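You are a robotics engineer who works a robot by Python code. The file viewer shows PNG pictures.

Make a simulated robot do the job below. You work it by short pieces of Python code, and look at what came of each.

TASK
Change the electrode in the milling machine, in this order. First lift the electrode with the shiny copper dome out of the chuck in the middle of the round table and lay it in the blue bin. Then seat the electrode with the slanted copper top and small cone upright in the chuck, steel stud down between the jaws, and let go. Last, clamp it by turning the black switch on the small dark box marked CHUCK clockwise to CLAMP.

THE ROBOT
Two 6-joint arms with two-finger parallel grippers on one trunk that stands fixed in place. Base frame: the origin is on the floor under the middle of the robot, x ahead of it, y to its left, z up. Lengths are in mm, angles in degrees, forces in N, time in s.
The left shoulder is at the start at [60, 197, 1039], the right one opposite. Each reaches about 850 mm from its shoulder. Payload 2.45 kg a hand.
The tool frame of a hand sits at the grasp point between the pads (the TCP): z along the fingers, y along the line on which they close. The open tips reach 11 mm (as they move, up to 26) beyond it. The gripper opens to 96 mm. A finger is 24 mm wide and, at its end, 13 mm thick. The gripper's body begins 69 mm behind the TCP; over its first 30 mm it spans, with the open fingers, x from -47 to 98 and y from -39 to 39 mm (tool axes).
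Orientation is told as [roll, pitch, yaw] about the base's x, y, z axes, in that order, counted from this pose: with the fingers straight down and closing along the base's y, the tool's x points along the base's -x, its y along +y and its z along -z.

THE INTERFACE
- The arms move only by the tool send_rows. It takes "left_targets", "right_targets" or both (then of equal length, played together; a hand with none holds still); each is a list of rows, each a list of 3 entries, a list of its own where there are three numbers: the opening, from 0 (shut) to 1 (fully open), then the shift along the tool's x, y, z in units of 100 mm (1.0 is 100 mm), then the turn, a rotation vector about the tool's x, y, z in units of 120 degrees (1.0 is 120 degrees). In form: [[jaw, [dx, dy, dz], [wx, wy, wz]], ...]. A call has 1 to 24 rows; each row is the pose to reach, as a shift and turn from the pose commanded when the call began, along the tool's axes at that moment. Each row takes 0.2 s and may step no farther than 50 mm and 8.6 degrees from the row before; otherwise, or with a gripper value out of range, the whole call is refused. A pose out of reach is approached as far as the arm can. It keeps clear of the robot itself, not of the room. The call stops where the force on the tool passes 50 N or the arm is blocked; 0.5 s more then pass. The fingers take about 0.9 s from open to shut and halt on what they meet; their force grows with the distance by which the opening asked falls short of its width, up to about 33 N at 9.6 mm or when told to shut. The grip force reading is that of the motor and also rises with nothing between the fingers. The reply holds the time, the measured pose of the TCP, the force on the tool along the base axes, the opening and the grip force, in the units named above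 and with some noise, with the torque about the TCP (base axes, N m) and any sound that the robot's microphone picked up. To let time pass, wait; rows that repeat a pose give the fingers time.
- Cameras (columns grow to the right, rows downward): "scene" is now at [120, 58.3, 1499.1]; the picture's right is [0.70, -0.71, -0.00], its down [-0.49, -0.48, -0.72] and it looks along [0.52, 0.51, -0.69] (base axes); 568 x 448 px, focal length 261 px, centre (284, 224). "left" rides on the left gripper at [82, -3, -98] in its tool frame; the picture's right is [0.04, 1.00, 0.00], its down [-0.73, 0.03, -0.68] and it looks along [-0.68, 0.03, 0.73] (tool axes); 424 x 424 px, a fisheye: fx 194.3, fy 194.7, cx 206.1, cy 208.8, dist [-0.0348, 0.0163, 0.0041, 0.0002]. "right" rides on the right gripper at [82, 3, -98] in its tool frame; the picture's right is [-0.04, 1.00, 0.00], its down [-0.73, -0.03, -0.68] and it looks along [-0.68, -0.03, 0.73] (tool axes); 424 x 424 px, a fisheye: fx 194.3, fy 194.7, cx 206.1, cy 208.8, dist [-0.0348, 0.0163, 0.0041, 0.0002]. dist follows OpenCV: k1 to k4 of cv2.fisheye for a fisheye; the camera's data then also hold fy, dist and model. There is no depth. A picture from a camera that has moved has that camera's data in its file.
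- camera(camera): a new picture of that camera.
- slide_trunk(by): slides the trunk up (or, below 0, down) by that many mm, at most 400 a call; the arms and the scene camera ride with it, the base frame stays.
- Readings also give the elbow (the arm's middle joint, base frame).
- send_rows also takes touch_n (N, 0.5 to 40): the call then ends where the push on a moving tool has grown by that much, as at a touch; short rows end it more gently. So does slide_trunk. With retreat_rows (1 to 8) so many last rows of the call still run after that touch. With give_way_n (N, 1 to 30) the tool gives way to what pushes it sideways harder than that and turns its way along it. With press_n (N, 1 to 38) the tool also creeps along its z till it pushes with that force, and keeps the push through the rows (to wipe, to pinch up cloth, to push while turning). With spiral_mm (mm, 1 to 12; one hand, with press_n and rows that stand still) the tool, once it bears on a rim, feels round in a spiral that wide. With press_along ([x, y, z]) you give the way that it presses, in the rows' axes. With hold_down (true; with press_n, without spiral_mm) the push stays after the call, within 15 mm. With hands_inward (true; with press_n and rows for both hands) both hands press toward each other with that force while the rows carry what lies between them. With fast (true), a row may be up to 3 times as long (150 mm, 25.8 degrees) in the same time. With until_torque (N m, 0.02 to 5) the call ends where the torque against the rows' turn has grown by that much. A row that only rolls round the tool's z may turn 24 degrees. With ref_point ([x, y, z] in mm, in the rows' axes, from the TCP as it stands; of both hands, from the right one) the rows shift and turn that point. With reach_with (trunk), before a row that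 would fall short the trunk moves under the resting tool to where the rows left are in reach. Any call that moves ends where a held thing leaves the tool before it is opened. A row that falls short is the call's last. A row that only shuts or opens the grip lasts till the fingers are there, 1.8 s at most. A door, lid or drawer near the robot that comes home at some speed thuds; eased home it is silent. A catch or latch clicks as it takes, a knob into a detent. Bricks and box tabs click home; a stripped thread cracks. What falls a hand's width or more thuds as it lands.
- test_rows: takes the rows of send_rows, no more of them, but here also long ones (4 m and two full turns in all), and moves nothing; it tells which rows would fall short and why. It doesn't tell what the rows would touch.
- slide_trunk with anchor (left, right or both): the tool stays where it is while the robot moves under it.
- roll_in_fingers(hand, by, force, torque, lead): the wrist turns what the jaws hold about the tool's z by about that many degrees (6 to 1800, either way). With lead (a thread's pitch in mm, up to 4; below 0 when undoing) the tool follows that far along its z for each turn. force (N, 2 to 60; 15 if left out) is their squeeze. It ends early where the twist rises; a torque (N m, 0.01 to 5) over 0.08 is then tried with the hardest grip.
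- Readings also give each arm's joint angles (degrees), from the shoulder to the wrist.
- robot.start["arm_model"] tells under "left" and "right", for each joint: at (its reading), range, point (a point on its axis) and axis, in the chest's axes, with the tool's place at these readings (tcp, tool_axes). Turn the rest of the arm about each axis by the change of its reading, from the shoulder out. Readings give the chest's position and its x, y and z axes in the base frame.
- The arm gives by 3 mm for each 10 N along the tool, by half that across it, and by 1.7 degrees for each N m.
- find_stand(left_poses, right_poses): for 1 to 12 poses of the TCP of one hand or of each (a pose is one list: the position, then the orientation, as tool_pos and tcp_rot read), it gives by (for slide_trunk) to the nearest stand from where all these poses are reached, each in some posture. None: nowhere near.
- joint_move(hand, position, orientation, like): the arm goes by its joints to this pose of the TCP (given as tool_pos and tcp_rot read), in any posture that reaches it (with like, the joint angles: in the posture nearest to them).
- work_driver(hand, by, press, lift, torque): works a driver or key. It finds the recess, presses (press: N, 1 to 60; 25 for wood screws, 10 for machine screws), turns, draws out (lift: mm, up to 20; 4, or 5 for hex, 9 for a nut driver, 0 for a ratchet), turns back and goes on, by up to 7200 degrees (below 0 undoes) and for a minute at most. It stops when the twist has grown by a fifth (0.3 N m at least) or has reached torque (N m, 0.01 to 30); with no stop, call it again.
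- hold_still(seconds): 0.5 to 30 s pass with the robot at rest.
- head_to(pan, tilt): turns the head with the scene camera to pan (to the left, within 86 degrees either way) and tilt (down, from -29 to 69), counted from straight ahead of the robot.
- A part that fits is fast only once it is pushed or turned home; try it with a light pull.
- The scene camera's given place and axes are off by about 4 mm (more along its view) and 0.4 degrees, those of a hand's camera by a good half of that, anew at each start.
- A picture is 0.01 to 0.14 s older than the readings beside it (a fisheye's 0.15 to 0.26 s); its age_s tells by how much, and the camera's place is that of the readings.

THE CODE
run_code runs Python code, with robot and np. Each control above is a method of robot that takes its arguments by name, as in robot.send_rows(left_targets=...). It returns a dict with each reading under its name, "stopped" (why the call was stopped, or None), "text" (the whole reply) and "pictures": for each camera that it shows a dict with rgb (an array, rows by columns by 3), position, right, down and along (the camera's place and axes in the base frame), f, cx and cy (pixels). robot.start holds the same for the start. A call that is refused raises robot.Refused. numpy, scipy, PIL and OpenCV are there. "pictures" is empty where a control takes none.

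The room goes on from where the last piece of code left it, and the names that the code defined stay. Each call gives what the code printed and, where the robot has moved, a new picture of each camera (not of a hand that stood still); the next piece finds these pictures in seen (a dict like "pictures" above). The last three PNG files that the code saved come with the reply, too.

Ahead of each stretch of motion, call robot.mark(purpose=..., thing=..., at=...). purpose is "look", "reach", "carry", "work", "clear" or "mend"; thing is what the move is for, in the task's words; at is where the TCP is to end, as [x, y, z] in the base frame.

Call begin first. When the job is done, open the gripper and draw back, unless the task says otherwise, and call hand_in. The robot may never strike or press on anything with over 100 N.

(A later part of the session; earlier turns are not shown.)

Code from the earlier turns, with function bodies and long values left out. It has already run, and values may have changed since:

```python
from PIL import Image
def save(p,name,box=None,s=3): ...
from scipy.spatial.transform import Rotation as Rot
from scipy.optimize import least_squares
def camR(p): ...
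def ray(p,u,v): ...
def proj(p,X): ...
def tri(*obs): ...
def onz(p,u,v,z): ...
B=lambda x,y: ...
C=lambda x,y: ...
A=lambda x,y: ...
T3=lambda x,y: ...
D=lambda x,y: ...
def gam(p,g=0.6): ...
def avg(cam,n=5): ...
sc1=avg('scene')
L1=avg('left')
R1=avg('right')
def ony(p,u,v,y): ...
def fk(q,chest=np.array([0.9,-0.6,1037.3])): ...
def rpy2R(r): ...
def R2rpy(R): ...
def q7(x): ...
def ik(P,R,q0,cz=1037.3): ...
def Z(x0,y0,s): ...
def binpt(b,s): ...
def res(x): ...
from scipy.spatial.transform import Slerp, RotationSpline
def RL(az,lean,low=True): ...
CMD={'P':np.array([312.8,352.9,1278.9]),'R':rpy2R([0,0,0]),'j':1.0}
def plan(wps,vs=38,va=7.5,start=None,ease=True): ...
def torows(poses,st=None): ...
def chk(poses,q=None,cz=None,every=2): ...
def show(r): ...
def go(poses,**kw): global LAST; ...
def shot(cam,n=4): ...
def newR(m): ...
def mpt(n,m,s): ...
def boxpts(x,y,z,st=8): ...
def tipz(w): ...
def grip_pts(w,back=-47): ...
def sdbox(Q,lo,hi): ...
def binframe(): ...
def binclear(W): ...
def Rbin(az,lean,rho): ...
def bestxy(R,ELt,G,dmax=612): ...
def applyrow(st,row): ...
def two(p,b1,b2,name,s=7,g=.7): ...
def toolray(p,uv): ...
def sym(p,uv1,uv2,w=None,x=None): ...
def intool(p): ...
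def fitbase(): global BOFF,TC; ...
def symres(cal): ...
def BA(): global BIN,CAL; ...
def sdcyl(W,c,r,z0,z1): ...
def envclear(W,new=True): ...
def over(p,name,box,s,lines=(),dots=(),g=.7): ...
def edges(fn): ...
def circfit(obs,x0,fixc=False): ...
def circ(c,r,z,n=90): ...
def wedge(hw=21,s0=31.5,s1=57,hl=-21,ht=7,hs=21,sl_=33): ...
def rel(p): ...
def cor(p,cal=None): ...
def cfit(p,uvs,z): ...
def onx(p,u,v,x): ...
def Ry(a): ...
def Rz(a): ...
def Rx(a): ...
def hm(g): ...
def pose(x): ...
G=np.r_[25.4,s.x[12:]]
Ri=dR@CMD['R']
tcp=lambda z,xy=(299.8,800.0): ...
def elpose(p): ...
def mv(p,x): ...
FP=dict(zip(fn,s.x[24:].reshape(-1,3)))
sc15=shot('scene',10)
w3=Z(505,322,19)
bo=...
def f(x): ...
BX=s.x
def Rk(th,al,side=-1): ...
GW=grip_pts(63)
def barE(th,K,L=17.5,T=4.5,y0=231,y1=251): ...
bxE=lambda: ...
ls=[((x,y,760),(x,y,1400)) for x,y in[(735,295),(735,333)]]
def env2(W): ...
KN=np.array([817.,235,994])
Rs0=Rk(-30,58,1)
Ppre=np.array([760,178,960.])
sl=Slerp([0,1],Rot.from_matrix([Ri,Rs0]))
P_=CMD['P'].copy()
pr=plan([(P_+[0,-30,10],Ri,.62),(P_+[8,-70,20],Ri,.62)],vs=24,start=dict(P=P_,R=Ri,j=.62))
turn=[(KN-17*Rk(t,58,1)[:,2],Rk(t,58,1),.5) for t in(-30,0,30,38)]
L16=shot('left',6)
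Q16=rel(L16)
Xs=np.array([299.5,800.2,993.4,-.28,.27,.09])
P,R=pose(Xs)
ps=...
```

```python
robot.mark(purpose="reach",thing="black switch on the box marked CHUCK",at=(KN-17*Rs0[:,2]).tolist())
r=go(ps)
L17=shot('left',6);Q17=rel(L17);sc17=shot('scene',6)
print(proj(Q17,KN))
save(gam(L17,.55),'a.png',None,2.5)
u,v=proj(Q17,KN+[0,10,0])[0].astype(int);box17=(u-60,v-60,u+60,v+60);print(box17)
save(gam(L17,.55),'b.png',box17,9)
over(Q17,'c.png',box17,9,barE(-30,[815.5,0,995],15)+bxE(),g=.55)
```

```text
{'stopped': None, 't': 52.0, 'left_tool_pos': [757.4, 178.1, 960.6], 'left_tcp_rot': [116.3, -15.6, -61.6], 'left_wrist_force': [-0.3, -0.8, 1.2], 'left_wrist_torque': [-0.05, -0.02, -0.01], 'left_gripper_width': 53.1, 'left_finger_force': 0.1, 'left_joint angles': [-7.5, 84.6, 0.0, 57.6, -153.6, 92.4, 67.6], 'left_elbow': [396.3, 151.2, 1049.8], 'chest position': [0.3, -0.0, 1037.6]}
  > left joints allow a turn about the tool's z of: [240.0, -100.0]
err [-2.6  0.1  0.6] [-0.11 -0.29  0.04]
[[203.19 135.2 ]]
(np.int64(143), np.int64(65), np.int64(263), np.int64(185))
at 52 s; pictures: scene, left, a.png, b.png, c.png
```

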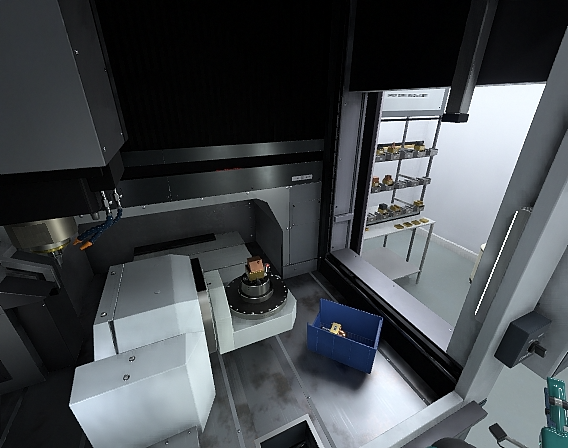

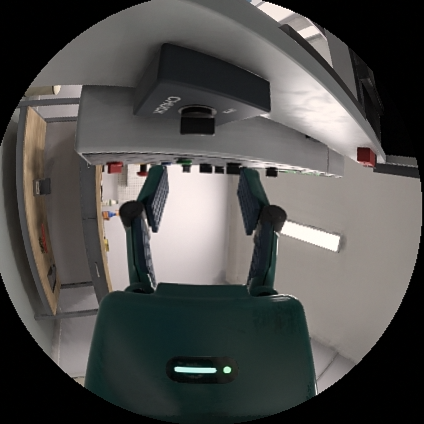

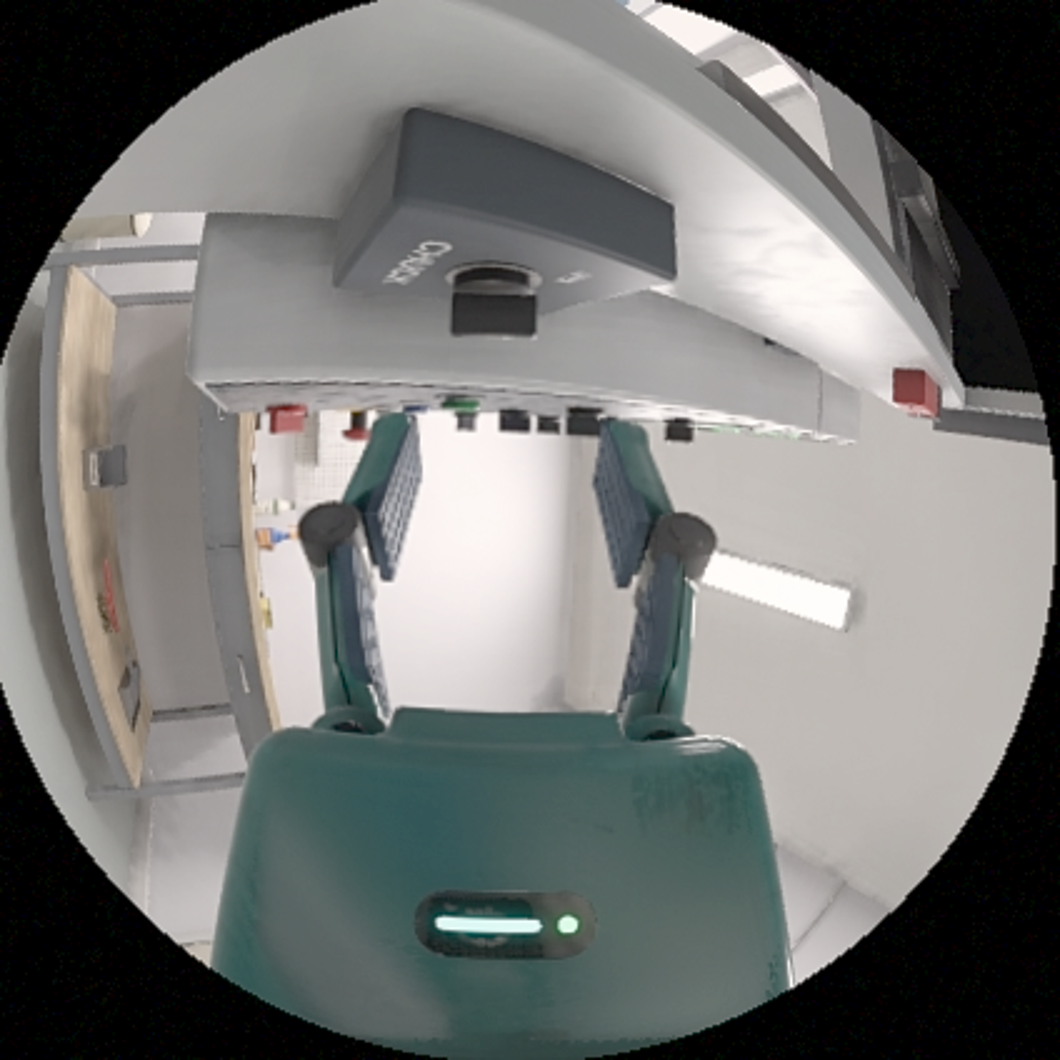

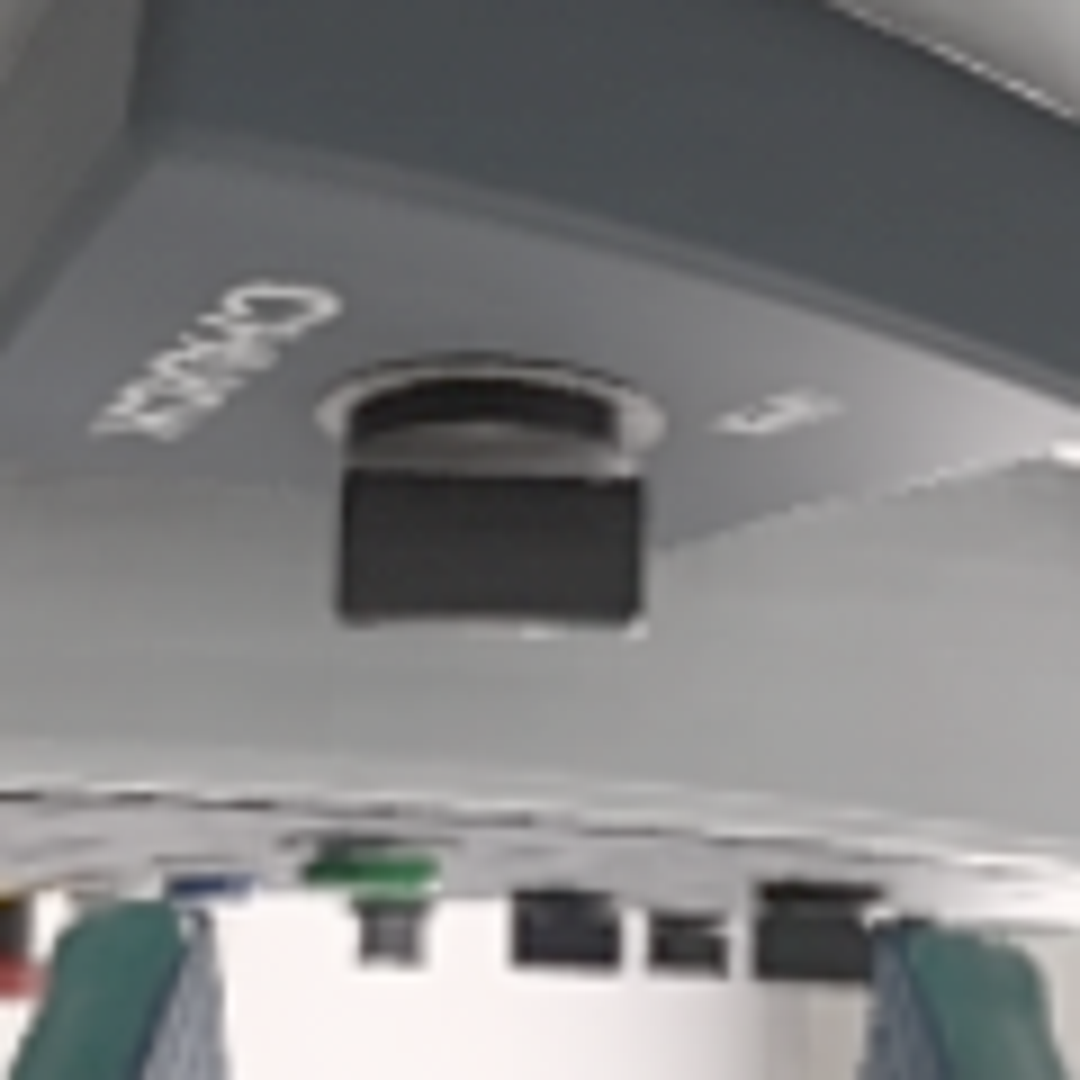

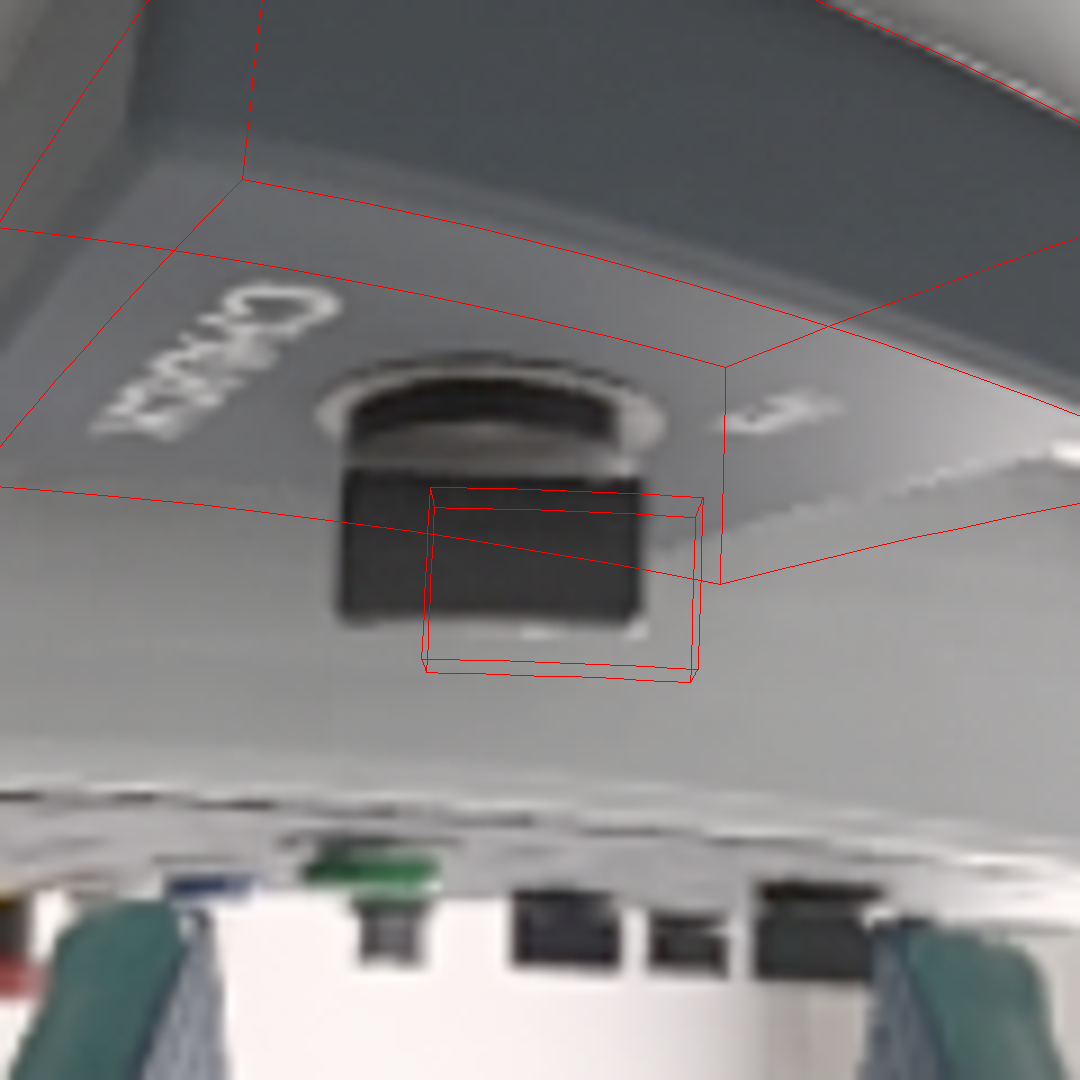

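```python
v17=Z(143,65,9)
bo2=[(s,cor(p),uv) for s,p,uv in bo]+[((0,0,0),Q17,v17(133,130)),((0,1,0),Q17,A(408,104)),((0,0,1),Q17,A(678,282)),((0,1,1),Q17,A(676,205)),((1,0,0),Q17,A(332,289)),((1,1,0),Q17,A(336,222))]
# bar obs: (end sign, normal sign, 0=free end/1=root)
bar=[((-1,-1,1),Q17,v17(340,467)),((1,-1,1),Q17,v17(646,476)),((-1,-1,0),Q17,v17(335,614)),((1,-1,0),Q17,v17(644,622)),
((1,1,0),cor(sc15),w3(803,540)),((1,-1,0),cor(sc15),w3(755,570)),((-1,-1,0),cor(sc15),w3(735,690)),((-1,-1,1),cor(sc15),w3(562,582))]
def bpt(k,s):
    t=np.radians(k[2]);b=np.array([np.sin(t),0,np.cos(t)]);n=np.array([np.cos(t),0,-np.sin(t)])
    return np.array([k[0],k[5+s[2]],k[1]])+s[0]*k[3]*b+s[1]*k[4]*n
def f(x):
    sh=lambda p:{'scene':x[13:15],'left':x[15:17],'id':0}[p['cam']]
    o=[proj(p,[x[s[0]],x[2+s[1]],x[4+s[2]]])[0]+sh(p)-uv for s,p,uv in bo2]+[proj(p,bpt(x[6:13],s))[0]+sh(p)-uv for s,p,uv in bar]
    o+=[proj(Q17,[x[6],x[2]-2,x[7]])[0]-v17(491,420),x[13:17]*.3,[(x[6]-(x[0]+x[1])/2)*.5]]
    return np.concatenate(o)
s=least_squares(f,np.r_[BX[:6],817,994,-30,16,4.5,233,251,0,0,0,0],loss='soft_l1');print(s.x[:6],s.x[6:13],s.x[13:],s.fun.std(),np.abs(s.fun).max());BX=s.x[:6];KB=s.x[6:13]
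print(np.sqrt(np.diag(np.linalg.inv(s.jac.T@s.jac)))*.5)
over(Q17,'a.png',(120,35,285,150),7,edges(lambda s:bpt(KB,s))+bxE(),g=.55)
print('label',ony(Q17,*v17(780,412),BX[2]),'chuck',ony(Q17,*v17(205,368),BX[2]))
over(sc17,'b.png',(480,300,568,448),7,edges(lambda s:bpt(KB,s))+bxE(),np.array([L17['P']+L17['R']@[a,b,22] for a in(-12,12) for b in(-26.5,26.5,39.5,-39.5)]),g=.55)
```

```text
[ 773.91  873.07  264.    300.92  929.84 1047.27] [822.26 989.19 -29.5   17.1    4.35 236.24 254.02] [ 1.75  0.4  -2.03  0.06] 0.4254981201285746 1.2348584419700899
[0.86 1.44 0.48 0.65 0.35 0.9  1.16 0.67 2.14 0.29 0.84 0.47 0.55 0.2
 0.44 0.3  0.37]
label [ 804.38  264.   1016.39] chuck [827.06 264.   955.34]
at 52 s; pictures: a.png, b.png
```

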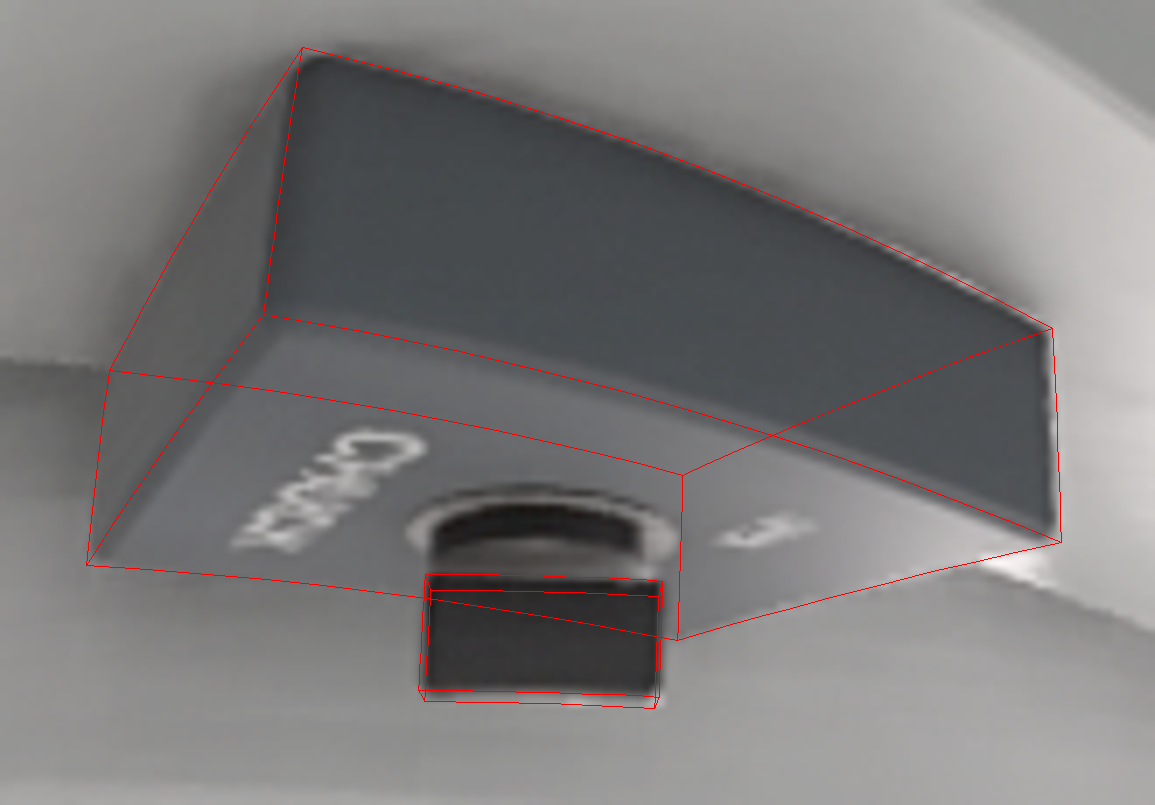

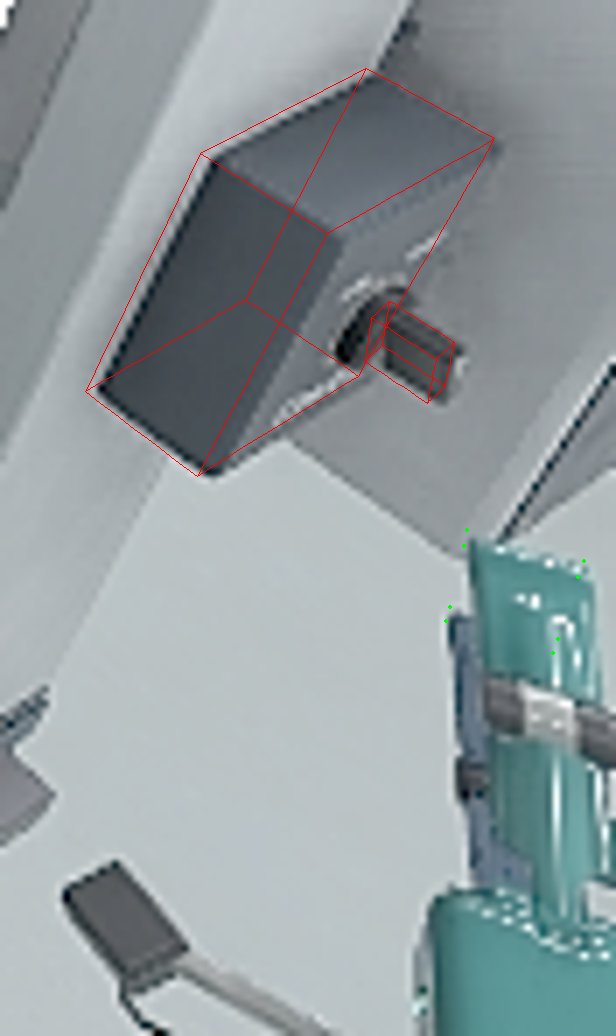

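```python
KN=np.array([822.3,241,989.2]);Rs0=Rk(-30,58,1);Pk=KN-16.5*Rs0[:,2]
CMD['P']=CMD['P']+np.array([-1.6,.6,.3])
pk=plan([(Pk-30*Rs0[:,2],Rs0,.54),(Pk,Rs0,.52)],vs=15)
turn=[(KN-16.5*Rk(t,58,1)[:,2],Rk(t,58,1),0) for t in range(-30,41,10)]
chk(pk+turn,every=3)
def boxclr(W): return round(float(min(sdbox(W,BX[[0,2,4]],BX[[1,3,5]]).min(),99)),1),round(float(sdbox(W,(718,295,0),(900,340,2000)).min())),round(float(sdbox(W,(890,200,865),(1300,400,1600)).min()))
print([boxclr(grip_pts(max(34,96*j))@R.T+P) for P,R,j in pk+turn])
robot.mark(purpose="reach",thing="black switch on the box marked CHUCK",at=Pk.tolist())
r=go(pk)
L18=shot('left',6);Q18=rel(L18)
over(Q18,'a.png',(120,110,290,260),7,edges(lambda s:bpt(KB,s))+bxE(),g=.55)
save(gam(L18,.55),'b.png',(120,110,290,260),7)
```

```text
0 [762. 184. 961.] [  -7.   85.   57. -154.   91.   68.] 0.0 elb [ 395.  158. 1047.]
3 [786. 214. 969.] [  -4.   86.   48. -156.   84.   67.] 0.0 elb [ 396.  171. 1034.]
6 [810. 232. 982.] [  -2.   89.   36. -157.   76.   64.] 0.0 elb [ 395.  172. 1014.]
9 [809. 232. 987.] [  -5.   74.   59. -146.   68.   52.] 0.0 elb [ 391.  191. 1105.]
12 [809. 232. 994.] [  -8.   65.   58. -113.   50.   11.] 0.0 elb [ 375.  192. 1160.]
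14 [812. 232. 998.] [-10.  72.  30. -74.  55. -40.] 0.0 elb [ 385.  168. 1123.]
[(57.9, 89, 88), (47.0, 76, 79), (36.9, 63, 71), (27.6, 51, 63), (19.3, 38, 53), (12.5, 27, 44), (9.6, 22, 39), (8.6, 22, 41), (8.6, 31, 45), (8.6, 40, 50), (8.6, 40, 55), (8.6, 40, 50), (8.6, 31, 45), (8.6, 22, 41), (8.6, 19, 38)]
{'stopped': None, 't': 53.9, 'left_tool_pos': [811.0, 232.9, 983.0], 'left_tcp_rot': [116.2, -15.7, -61.6], 'left_wrist_force': [0.6, -0.2, -0.8], 'left_wrist_torque': [-0.01, -0.02, 0.01], 'left_gripper_width': 49.8, 'left_finger_force': 0.0, 'left_joint angles': [-2.6, 89.5, 0.0, 35.7, -156.5, 75.6, 63.7], 'left_elbow': [392.4, 172.8, 1013.9], 'chest position': [0.4, -0.0, 1037.6]}
  > left joints allow a turn about the tool's z of: [230.0, -100.0]
err [0.82 0.64 0.8 ] [-0.24 -0.26  0.01]
at 54 s; pictures: scene, left, a.png, b.png
```

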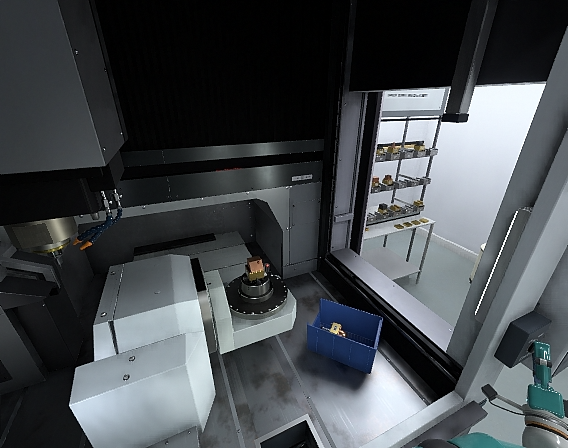

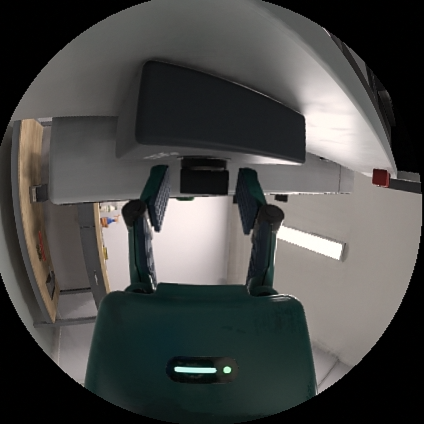

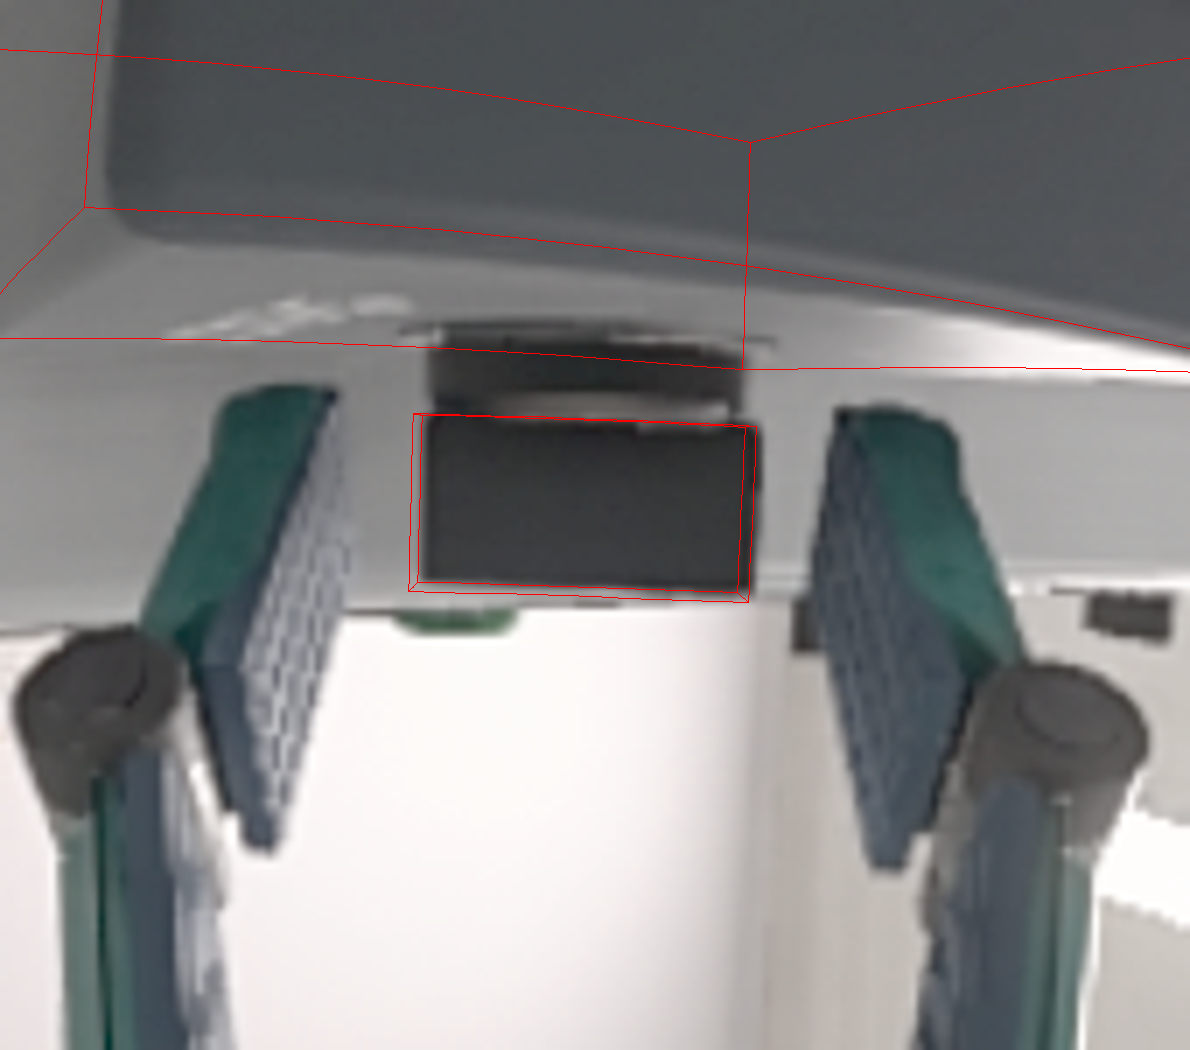

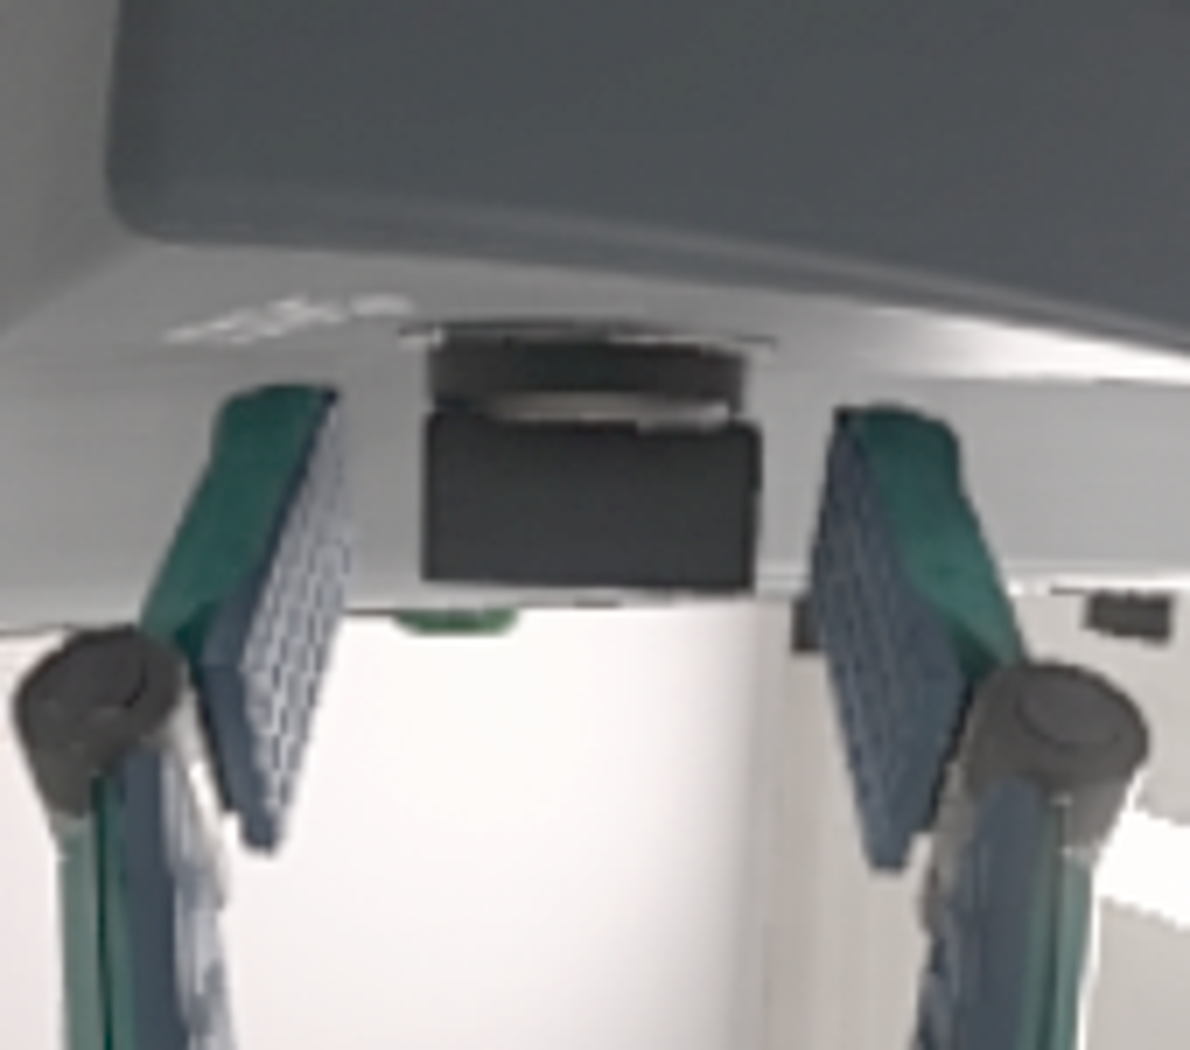

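```python
r=go([(Pk,Rs0,0.)])
L19=shot('left',6);Q19=rel(L19)
over(Q19,'a.png',(140,130,270,240),9,edges(lambda s:bpt(KB,s)),g=.55)
v18=Z(120,110,7)
for w in(33,34,r['left_gripper_width']):
    m=sym(Q18,v18(423,497),v18(758,507),w)[2]; print(w,m,L18['P']+L18['R']@m+4.4*np.array([.866,0,.5]))
```

```text
{'stopped': None, 't': 54.6, 'left_tool_pos': [811.2, 232.8, 983.2], 'left_tcp_rot': [116.5, -15.7, -61.6], 'left_wrist_force': [-2.2, 0.2, 1.1], 'left_wrist_torque': [-0.01, -0.04, -0.05], 'left_gripper_width': 35.5, 'left_finger_force': 32.8, 'left_joint angles': [-2.6, 90.0, 0.0, 34.7, -156.6, 75.3, 63.5], 'left_elbow': [393.7, 167.8, 1010.1], 'chest position': [0.0, -0.0, 1037.6]}
  > left joints allow a turn about the tool's z of: [230.0, -100.0]
err [1.02 0.54 1.  ] [-0.11 -0.51  0.09]
33 [ 7.56  0.59 12.45] [820.17 245.92 988.95]
34 [ 5.26  0.63 15.77] [823.64 245.74 991.02]
35.5 [ 1.8   0.69 20.76] [828.85 245.47 994.13]
at 55 s; pictures: scene, left, a.png
```

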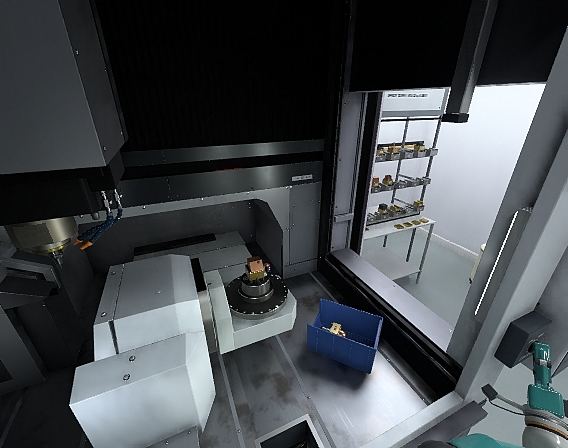

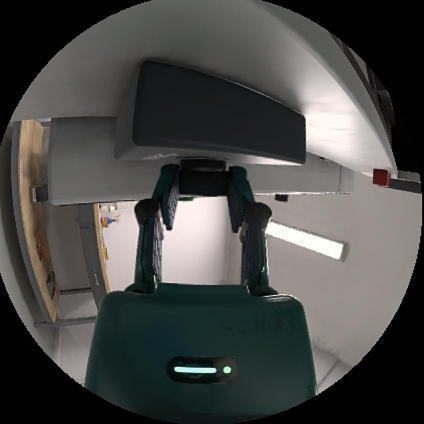

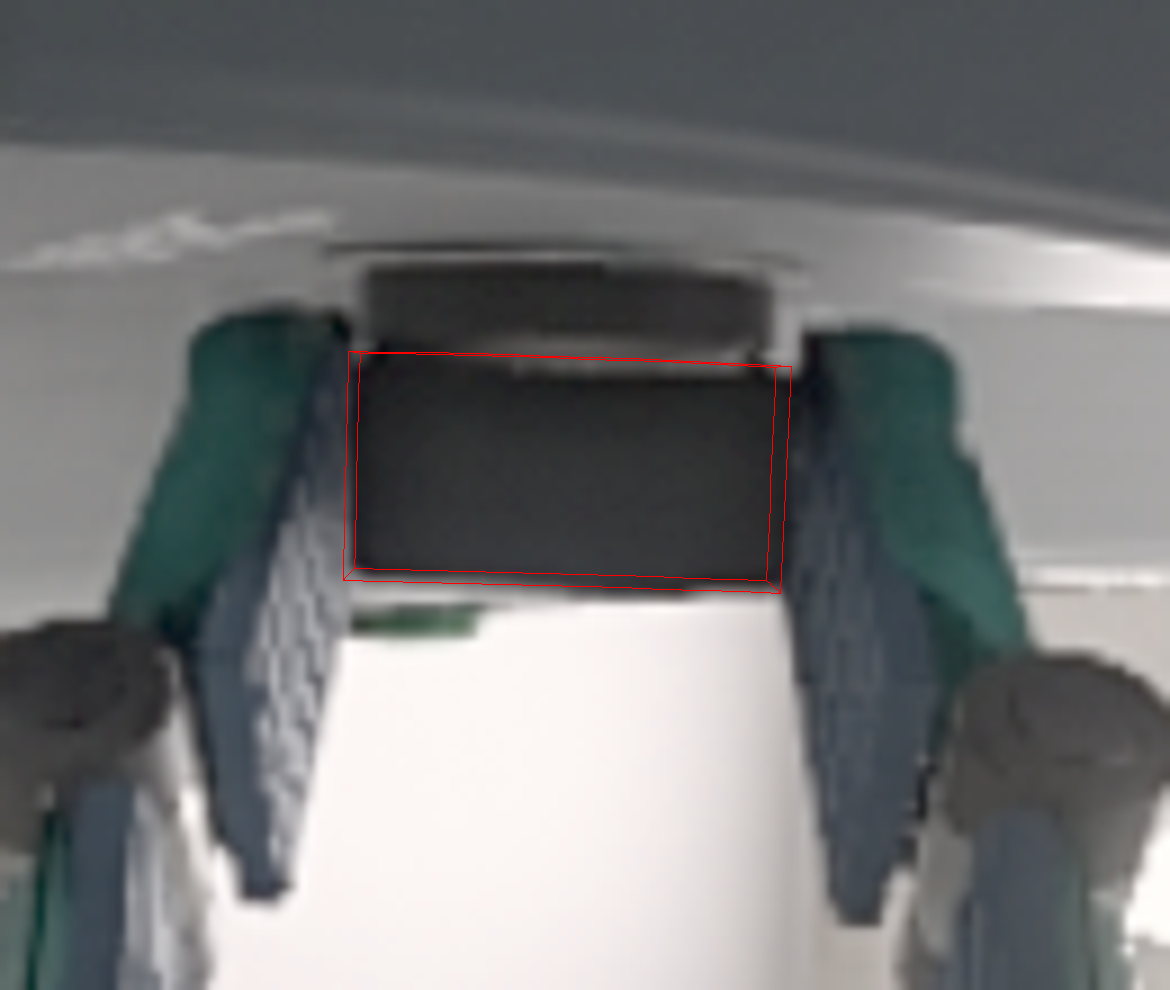

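```python
bar2=[b for b in bar]+[((-1,-1,1),Q18,v18(425,413)),((1,-1,1),Q18,v18(762,425)),((-1,-1,0),Q18,v18(420,584)),((1,-1,0),Q18,v18(755,594))]
bo3=bo2+[((0,1,0),Q18,(143,59)),((0,0,1),Q18,(305.5,163.5)),((0,1,1),Q18,(305.5,114.5)),((1,0,0),Q18,(115.5,158))]
for wl in(0.01,5):
  def f(x):
    sh=lambda p:{'scene':x[13:15],'left':x[15:17],'id':0}[p['cam']]
    q18=mv(Q18,np.r_[x[17:20],0,0,0]); pp=lambda p:q18 if p is Q18 else p
    o=[(proj(pp(p),[x[s[0]],x[2+s[1]],x[4+s[2]]])[0]+sh(p)-uv)*.7 for s,p,uv in bo3]+[(proj(pp(p),bpt(x[6:13],s))[0]+sh(p)-uv)*2.5 for s,p,uv in bar2]
    o+=[proj(Q17,[x[6],x[2]-2,x[7]])[0]-v17(491,420),x[13:17]*.3,[(x[6]-(x[0]+x[1])/2)*.5,(2*x[9]-35.2)*wl,(x[10]-4.3)*2],x[17:20]/.8]
    return np.concatenate(o)
  s=least_squares(f,np.r_[BX[:6],KB,0,0,0,0,0,0,0],loss='soft_l1');print(s.x[:6],s.x[6:13],s.x[13:],s.fun.std(),np.abs(s.fun).max())
KB=s.x[6:13];BX=s.x[:6];d18=s.x[17:20]
K2=np.array([KB[0],241,KB[1]])-d18-(L19['P']-CMD['P']);print(K2)
def turnp(a): return (K2+Ry(a)@(Pk-K2),Ry(a)@Rs0,0)
chk([turnp(a) for a in range(0,71,10)],every=1)
print(robot.test_rows(left_targets=torows([turnp(a) for a in range(5,71,5)]))['text'])
```

```text
[ 775.86  874.3   264.73  302.02  930.23 1049.11] [823.78 990.27 -29.56  17.2    4.14 237.12 254.66] [ 1.82  1.53 -2.25 -0.54 -0.18  0.4  -0.92] 0.46427316423180137 1.7376226487102997
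[ 776.98  876.45  265.39  302.98  930.51 1050.55] [825.66 991.29 -29.99  17.53   4.09 237.54 255.31] [ 1.48  2.27 -2.46 -0.97 -0.08  1.02 -0.97] 0.498943138706223 1.7704362614891522
[824.72 239.44 991.26]
0 [810. 232. 982.] [  -2.   89.   36. -157.   76.   64.] 0.0 elb [ 395.  172. 1014.]
1 [809. 232. 985.] [  -4.   80.   52. -152.   74.   59.] 0.0 elb [ 396.  185. 1068.]
2 [808. 232. 988.] [  -5.   74.   59. -146.   69.   52.] 0.0 elb [ 390.  191. 1106.]
3 [808. 232. 991.] [  -6.   69.   63. -138.   62.   42.] 0.0 elb [ 384.  194. 1134.]
4 [808. 232. 994.] [  -7.   66.   62. -127.   55.   29.] 0.0 elb [ 377.  195. 1153.]
5 [808. 232. 997.] [  -8.   64.   58. -113.   50.   11.] 0.0 elb [ 374.  192. 1162.]
6 [810. 232. 999.] [ -9.  65.  49. -94.  49. -12.] 0.0 elb [ 376.  185. 1157.]
7 [ 811.  232. 1002.] [-10.  72.  29. -74.  55. -40.] 0.0 elb [ 385.  168. 1125.]
every row is in reach
at 55 s; pictures: scene
```

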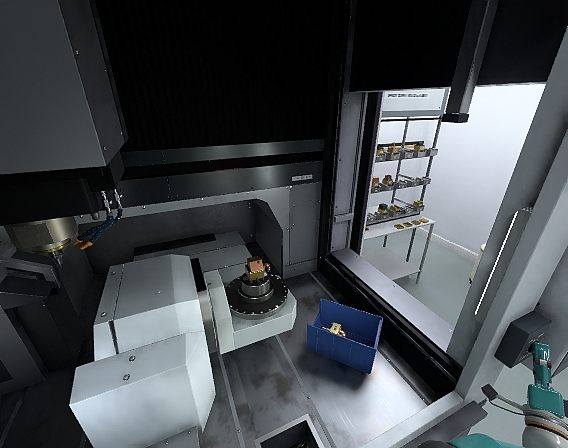

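```python
K2=np.array([824.5,240,991.])
robot.mark(purpose="work",thing="black switch on the box marked CHUCK, clockwise to CLAMP",at=turnp(60)[0].tolist())
r=go([turnp(a) for a in(2,6,11,16,21,26,31,36,41,46,50,54,57,59,60)],until_torque=.8)
L20=shot('left',6);Q20=rel(L20);sc20=shot('scene')
KB2=KB.copy();KB2[2]=30
over(Q20,'a.png',(110,90,300,250),6.5,edges(lambda s:bpt(KB2,s))+bxE(),g=.55)
```

```text
{'stopped': None, 't': 57.9, 'left_tool_pos': [811.1, 231.3, 997.8], 'left_tcp_rot': [64.6, 15.1, -61.7], 'left_wrist_force': [-1.2, 0.8, -3.2], 'left_wrist_torque': [0.04, -0.41, -0.03], 'left_gripper_width': 35.5, 'left_finger_force': 32.8, 'left_joint angles': [-9.3, 65.5, 0.0, 48.6, -95.0, 48.7, -11.7], 'left_elbow': [374.4, 187.3, 1156.0], 'chest position': [0.5, 0.2, 1037.5]}
  > left joints allow a turn about the tool's z of: [160.0, -180.0]
  > heard: click
err [ 1.38 -0.96 -1.2 ] [ 0.08 -0.71 -0.3 ]
at 58 s; pictures: scene, left, a.png
```

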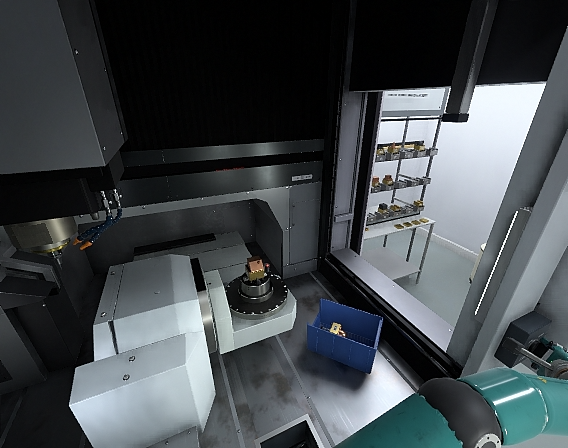

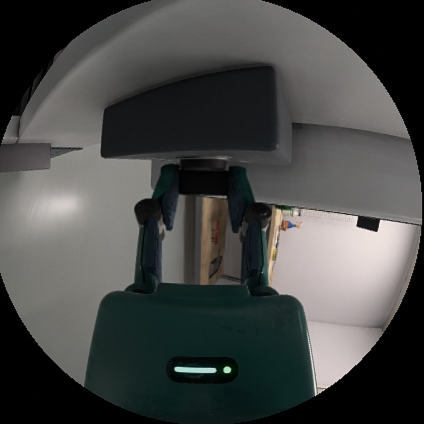

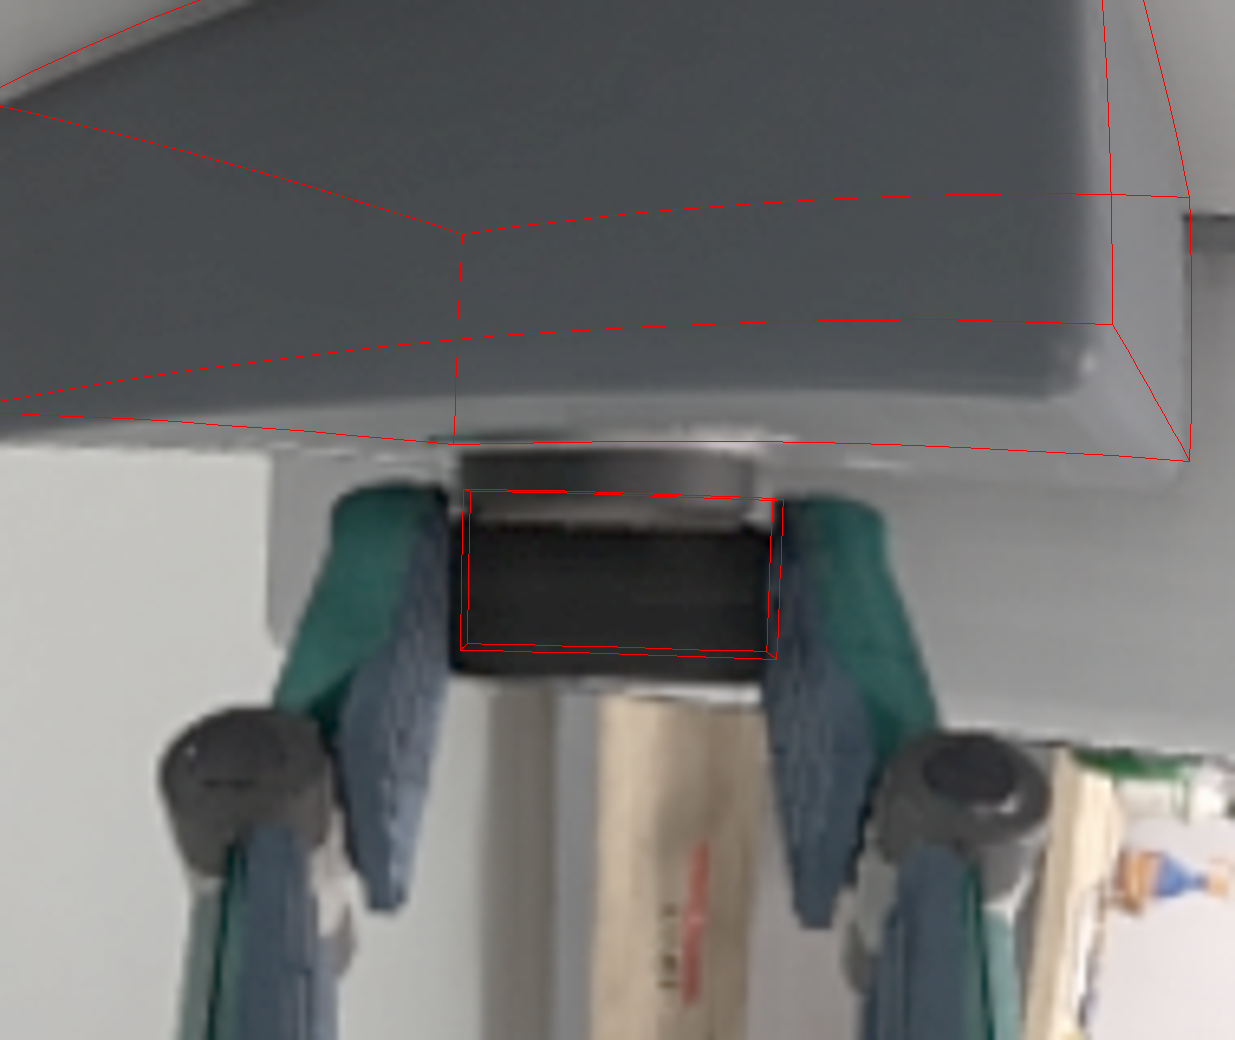

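```python
robot.mark(purpose="work",thing="black switch on the box marked CHUCK, home against its CLAMP stop",at=turnp(62)[0].tolist())
r=go([turnp(a) for a in(61,62,63,64,65)],until_torque=.25)
print(np.degrees(Rot.from_matrix(rpy2R(r['left_tcp_rot'])@Rs0.T).as_rotvec()))
L21=shot('left',4);Q21=rel(L21)
save(gam(L21,.55),'a.png',(110,90,300,250),6)
```

```text
{'stopped': 'stopped in row 4 (left hand): the torque grew by the amount asked; the commanded pose is now the measured one', 't': 59.2, 'left_tool_pos': [812.9, 231.1, 999.3], 'left_tcp_rot': [62.0, 15.7, -62.2], 'left_wrist_force': [1.0, 0.9, -2.2], 'left_wrist_torque': [-0.09, -0.02, -0.01], 'left_gripper_width': 36.1, 'left_finger_force': 32.7, 'left_joint angles': [-9.4, 66.4, 0.0, 45.0, -89.6, 49.1, -18.1], 'left_elbow': [378.0, 184.0, 1152.2], 'chest position': [1.8, 0.1, 1037.4]}
  > left joints allow a turn about the tool's z of: [150.0, -190.0]
  > stopped in row 4 (left hand): the torque grew by the amount asked; the commanded pose is now the measured one
err [0. 0. 0.] [0. 0. 0.]
[-0.46 61.78 -0.4 ]
at 59 s; pictures: scene, a.png
```

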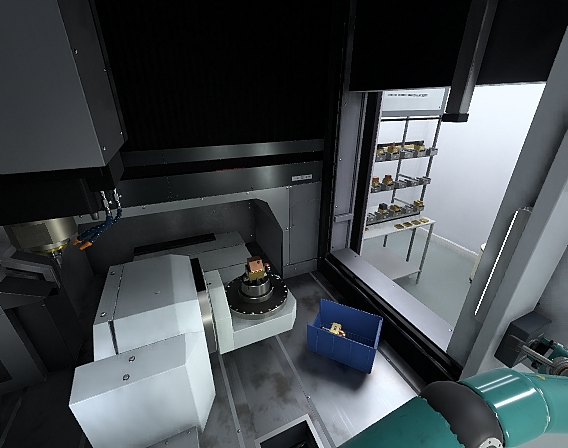

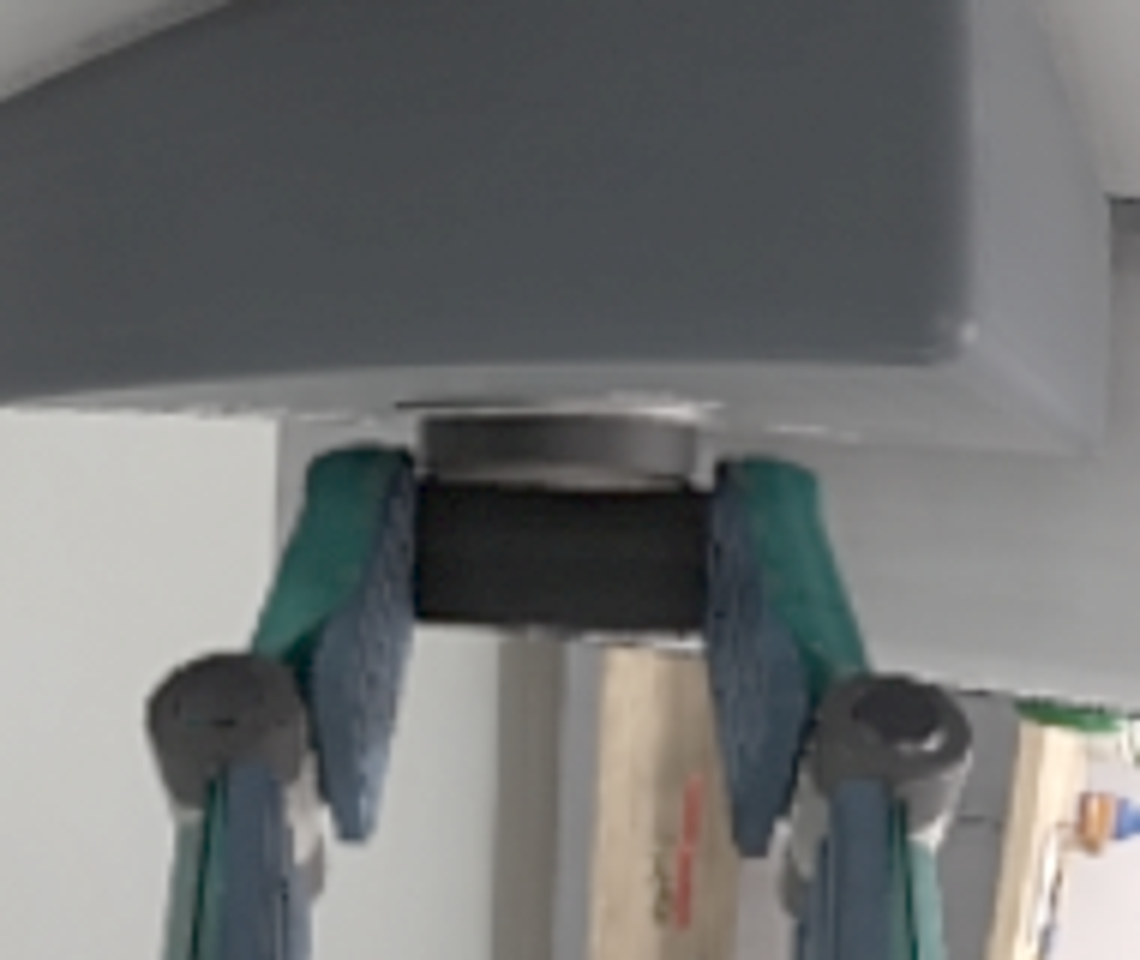

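```python
P_=CMD['P'].copy();R_=CMD['R'].copy()
pe=plan([(P_-30*R_[:,2],R_,.65),([730,158,1005],Rk(20,58,1),1.)],vs=24,start=dict(P=P_,R=R_,j=.58))
chk(pe);print([(boxclr(grip_pts(96*j)@R.T+P),env2(grip_pts(96*j)@R.T+P)) for P,R,j in pe])
robot.mark(purpose="clear",thing="black switch on the box marked CHUCK",at=[730,158,1005])
r=go([(P_,R_,.58)]+pe)
L22=shot('left',6);Q22=rel(L22);sc22=shot('scene',8)
u,v=proj(Q22,KN+[0,10,0])[0].astype(int)
save(gam(L22,.55),'a.png',(u-60,v-55,u+60,v+45),9)
im=np.hstack([gam(p,.55)['rgb'][310:375,495:560] for p in(sc1,sc22)]);Image.fromarray(im).resize((130*11,65*11),Image.BICUBIC).save('b.png')
im=np.vstack([gam(p,.7)['rgb'][250:380,210:400] for p in(sc1,sc22)]);Image.fromarray(im).resize((190*5,260*5),Image.BICUBIC).save('c.png')
```

```text
0 [ 805.  226. 1006.] [-10.  65.  48. -90.  50. -16.] 0.0 elb [ 373.  182. 1163.]
2 [ 771.  198. 1013.] [ -13.   58.   65. -100.   53.   -0.] 0.0 elb [ 355.  181. 1202.]
4 [ 738.  166. 1008.] [ -17.   56.   79. -112.   60.   20.] 0.0 elb [ 344.  171. 1218.]
5 [ 730.  158. 1005.] [ -18.   56.   81. -114.   63.   24.] 0.0 elb [ 343.  167. 1219.]
[((18.0, 28, 42), ('box', 9)), ((31.5, 48, 58), ('box', 22)), ((47.6, 74, 76), ('box', 38)), ((64.8, 94, 98), ('box', 55)), ((84.2, 112, 121), ('box', 73)), ((94.9, 121, 133), ('box', 83))]
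{'stopped': None, 't': 61.4, 'left_tool_pos': [729.7, 158.6, 1004.2], 'left_tcp_rot': [73.1, 10.3, -59.8], 'left_wrist_force': [0.1, 0.2, -0.3], 'left_wrist_torque': [-0.03, 0.02, -0.02], 'left_gripper_width': 95.7, 'left_finger_force': 0.1, 'left_joint angles': [-17.6, 55.3, 0.0, 82.0, -114.6, 62.6, 24.2], 'left_elbow': [340.7, 168.6, 1220.7], 'chest position': [-0.2, -0.7, 1036.8]}
  > left joints allow a turn about the tool's z of: [190.0, -140.0]
err [-0.3  0.6 -0.8] [ 0.   -0.29 -0.27]
at 61 s; pictures: scene, left, a.png, b.png, c.png
```

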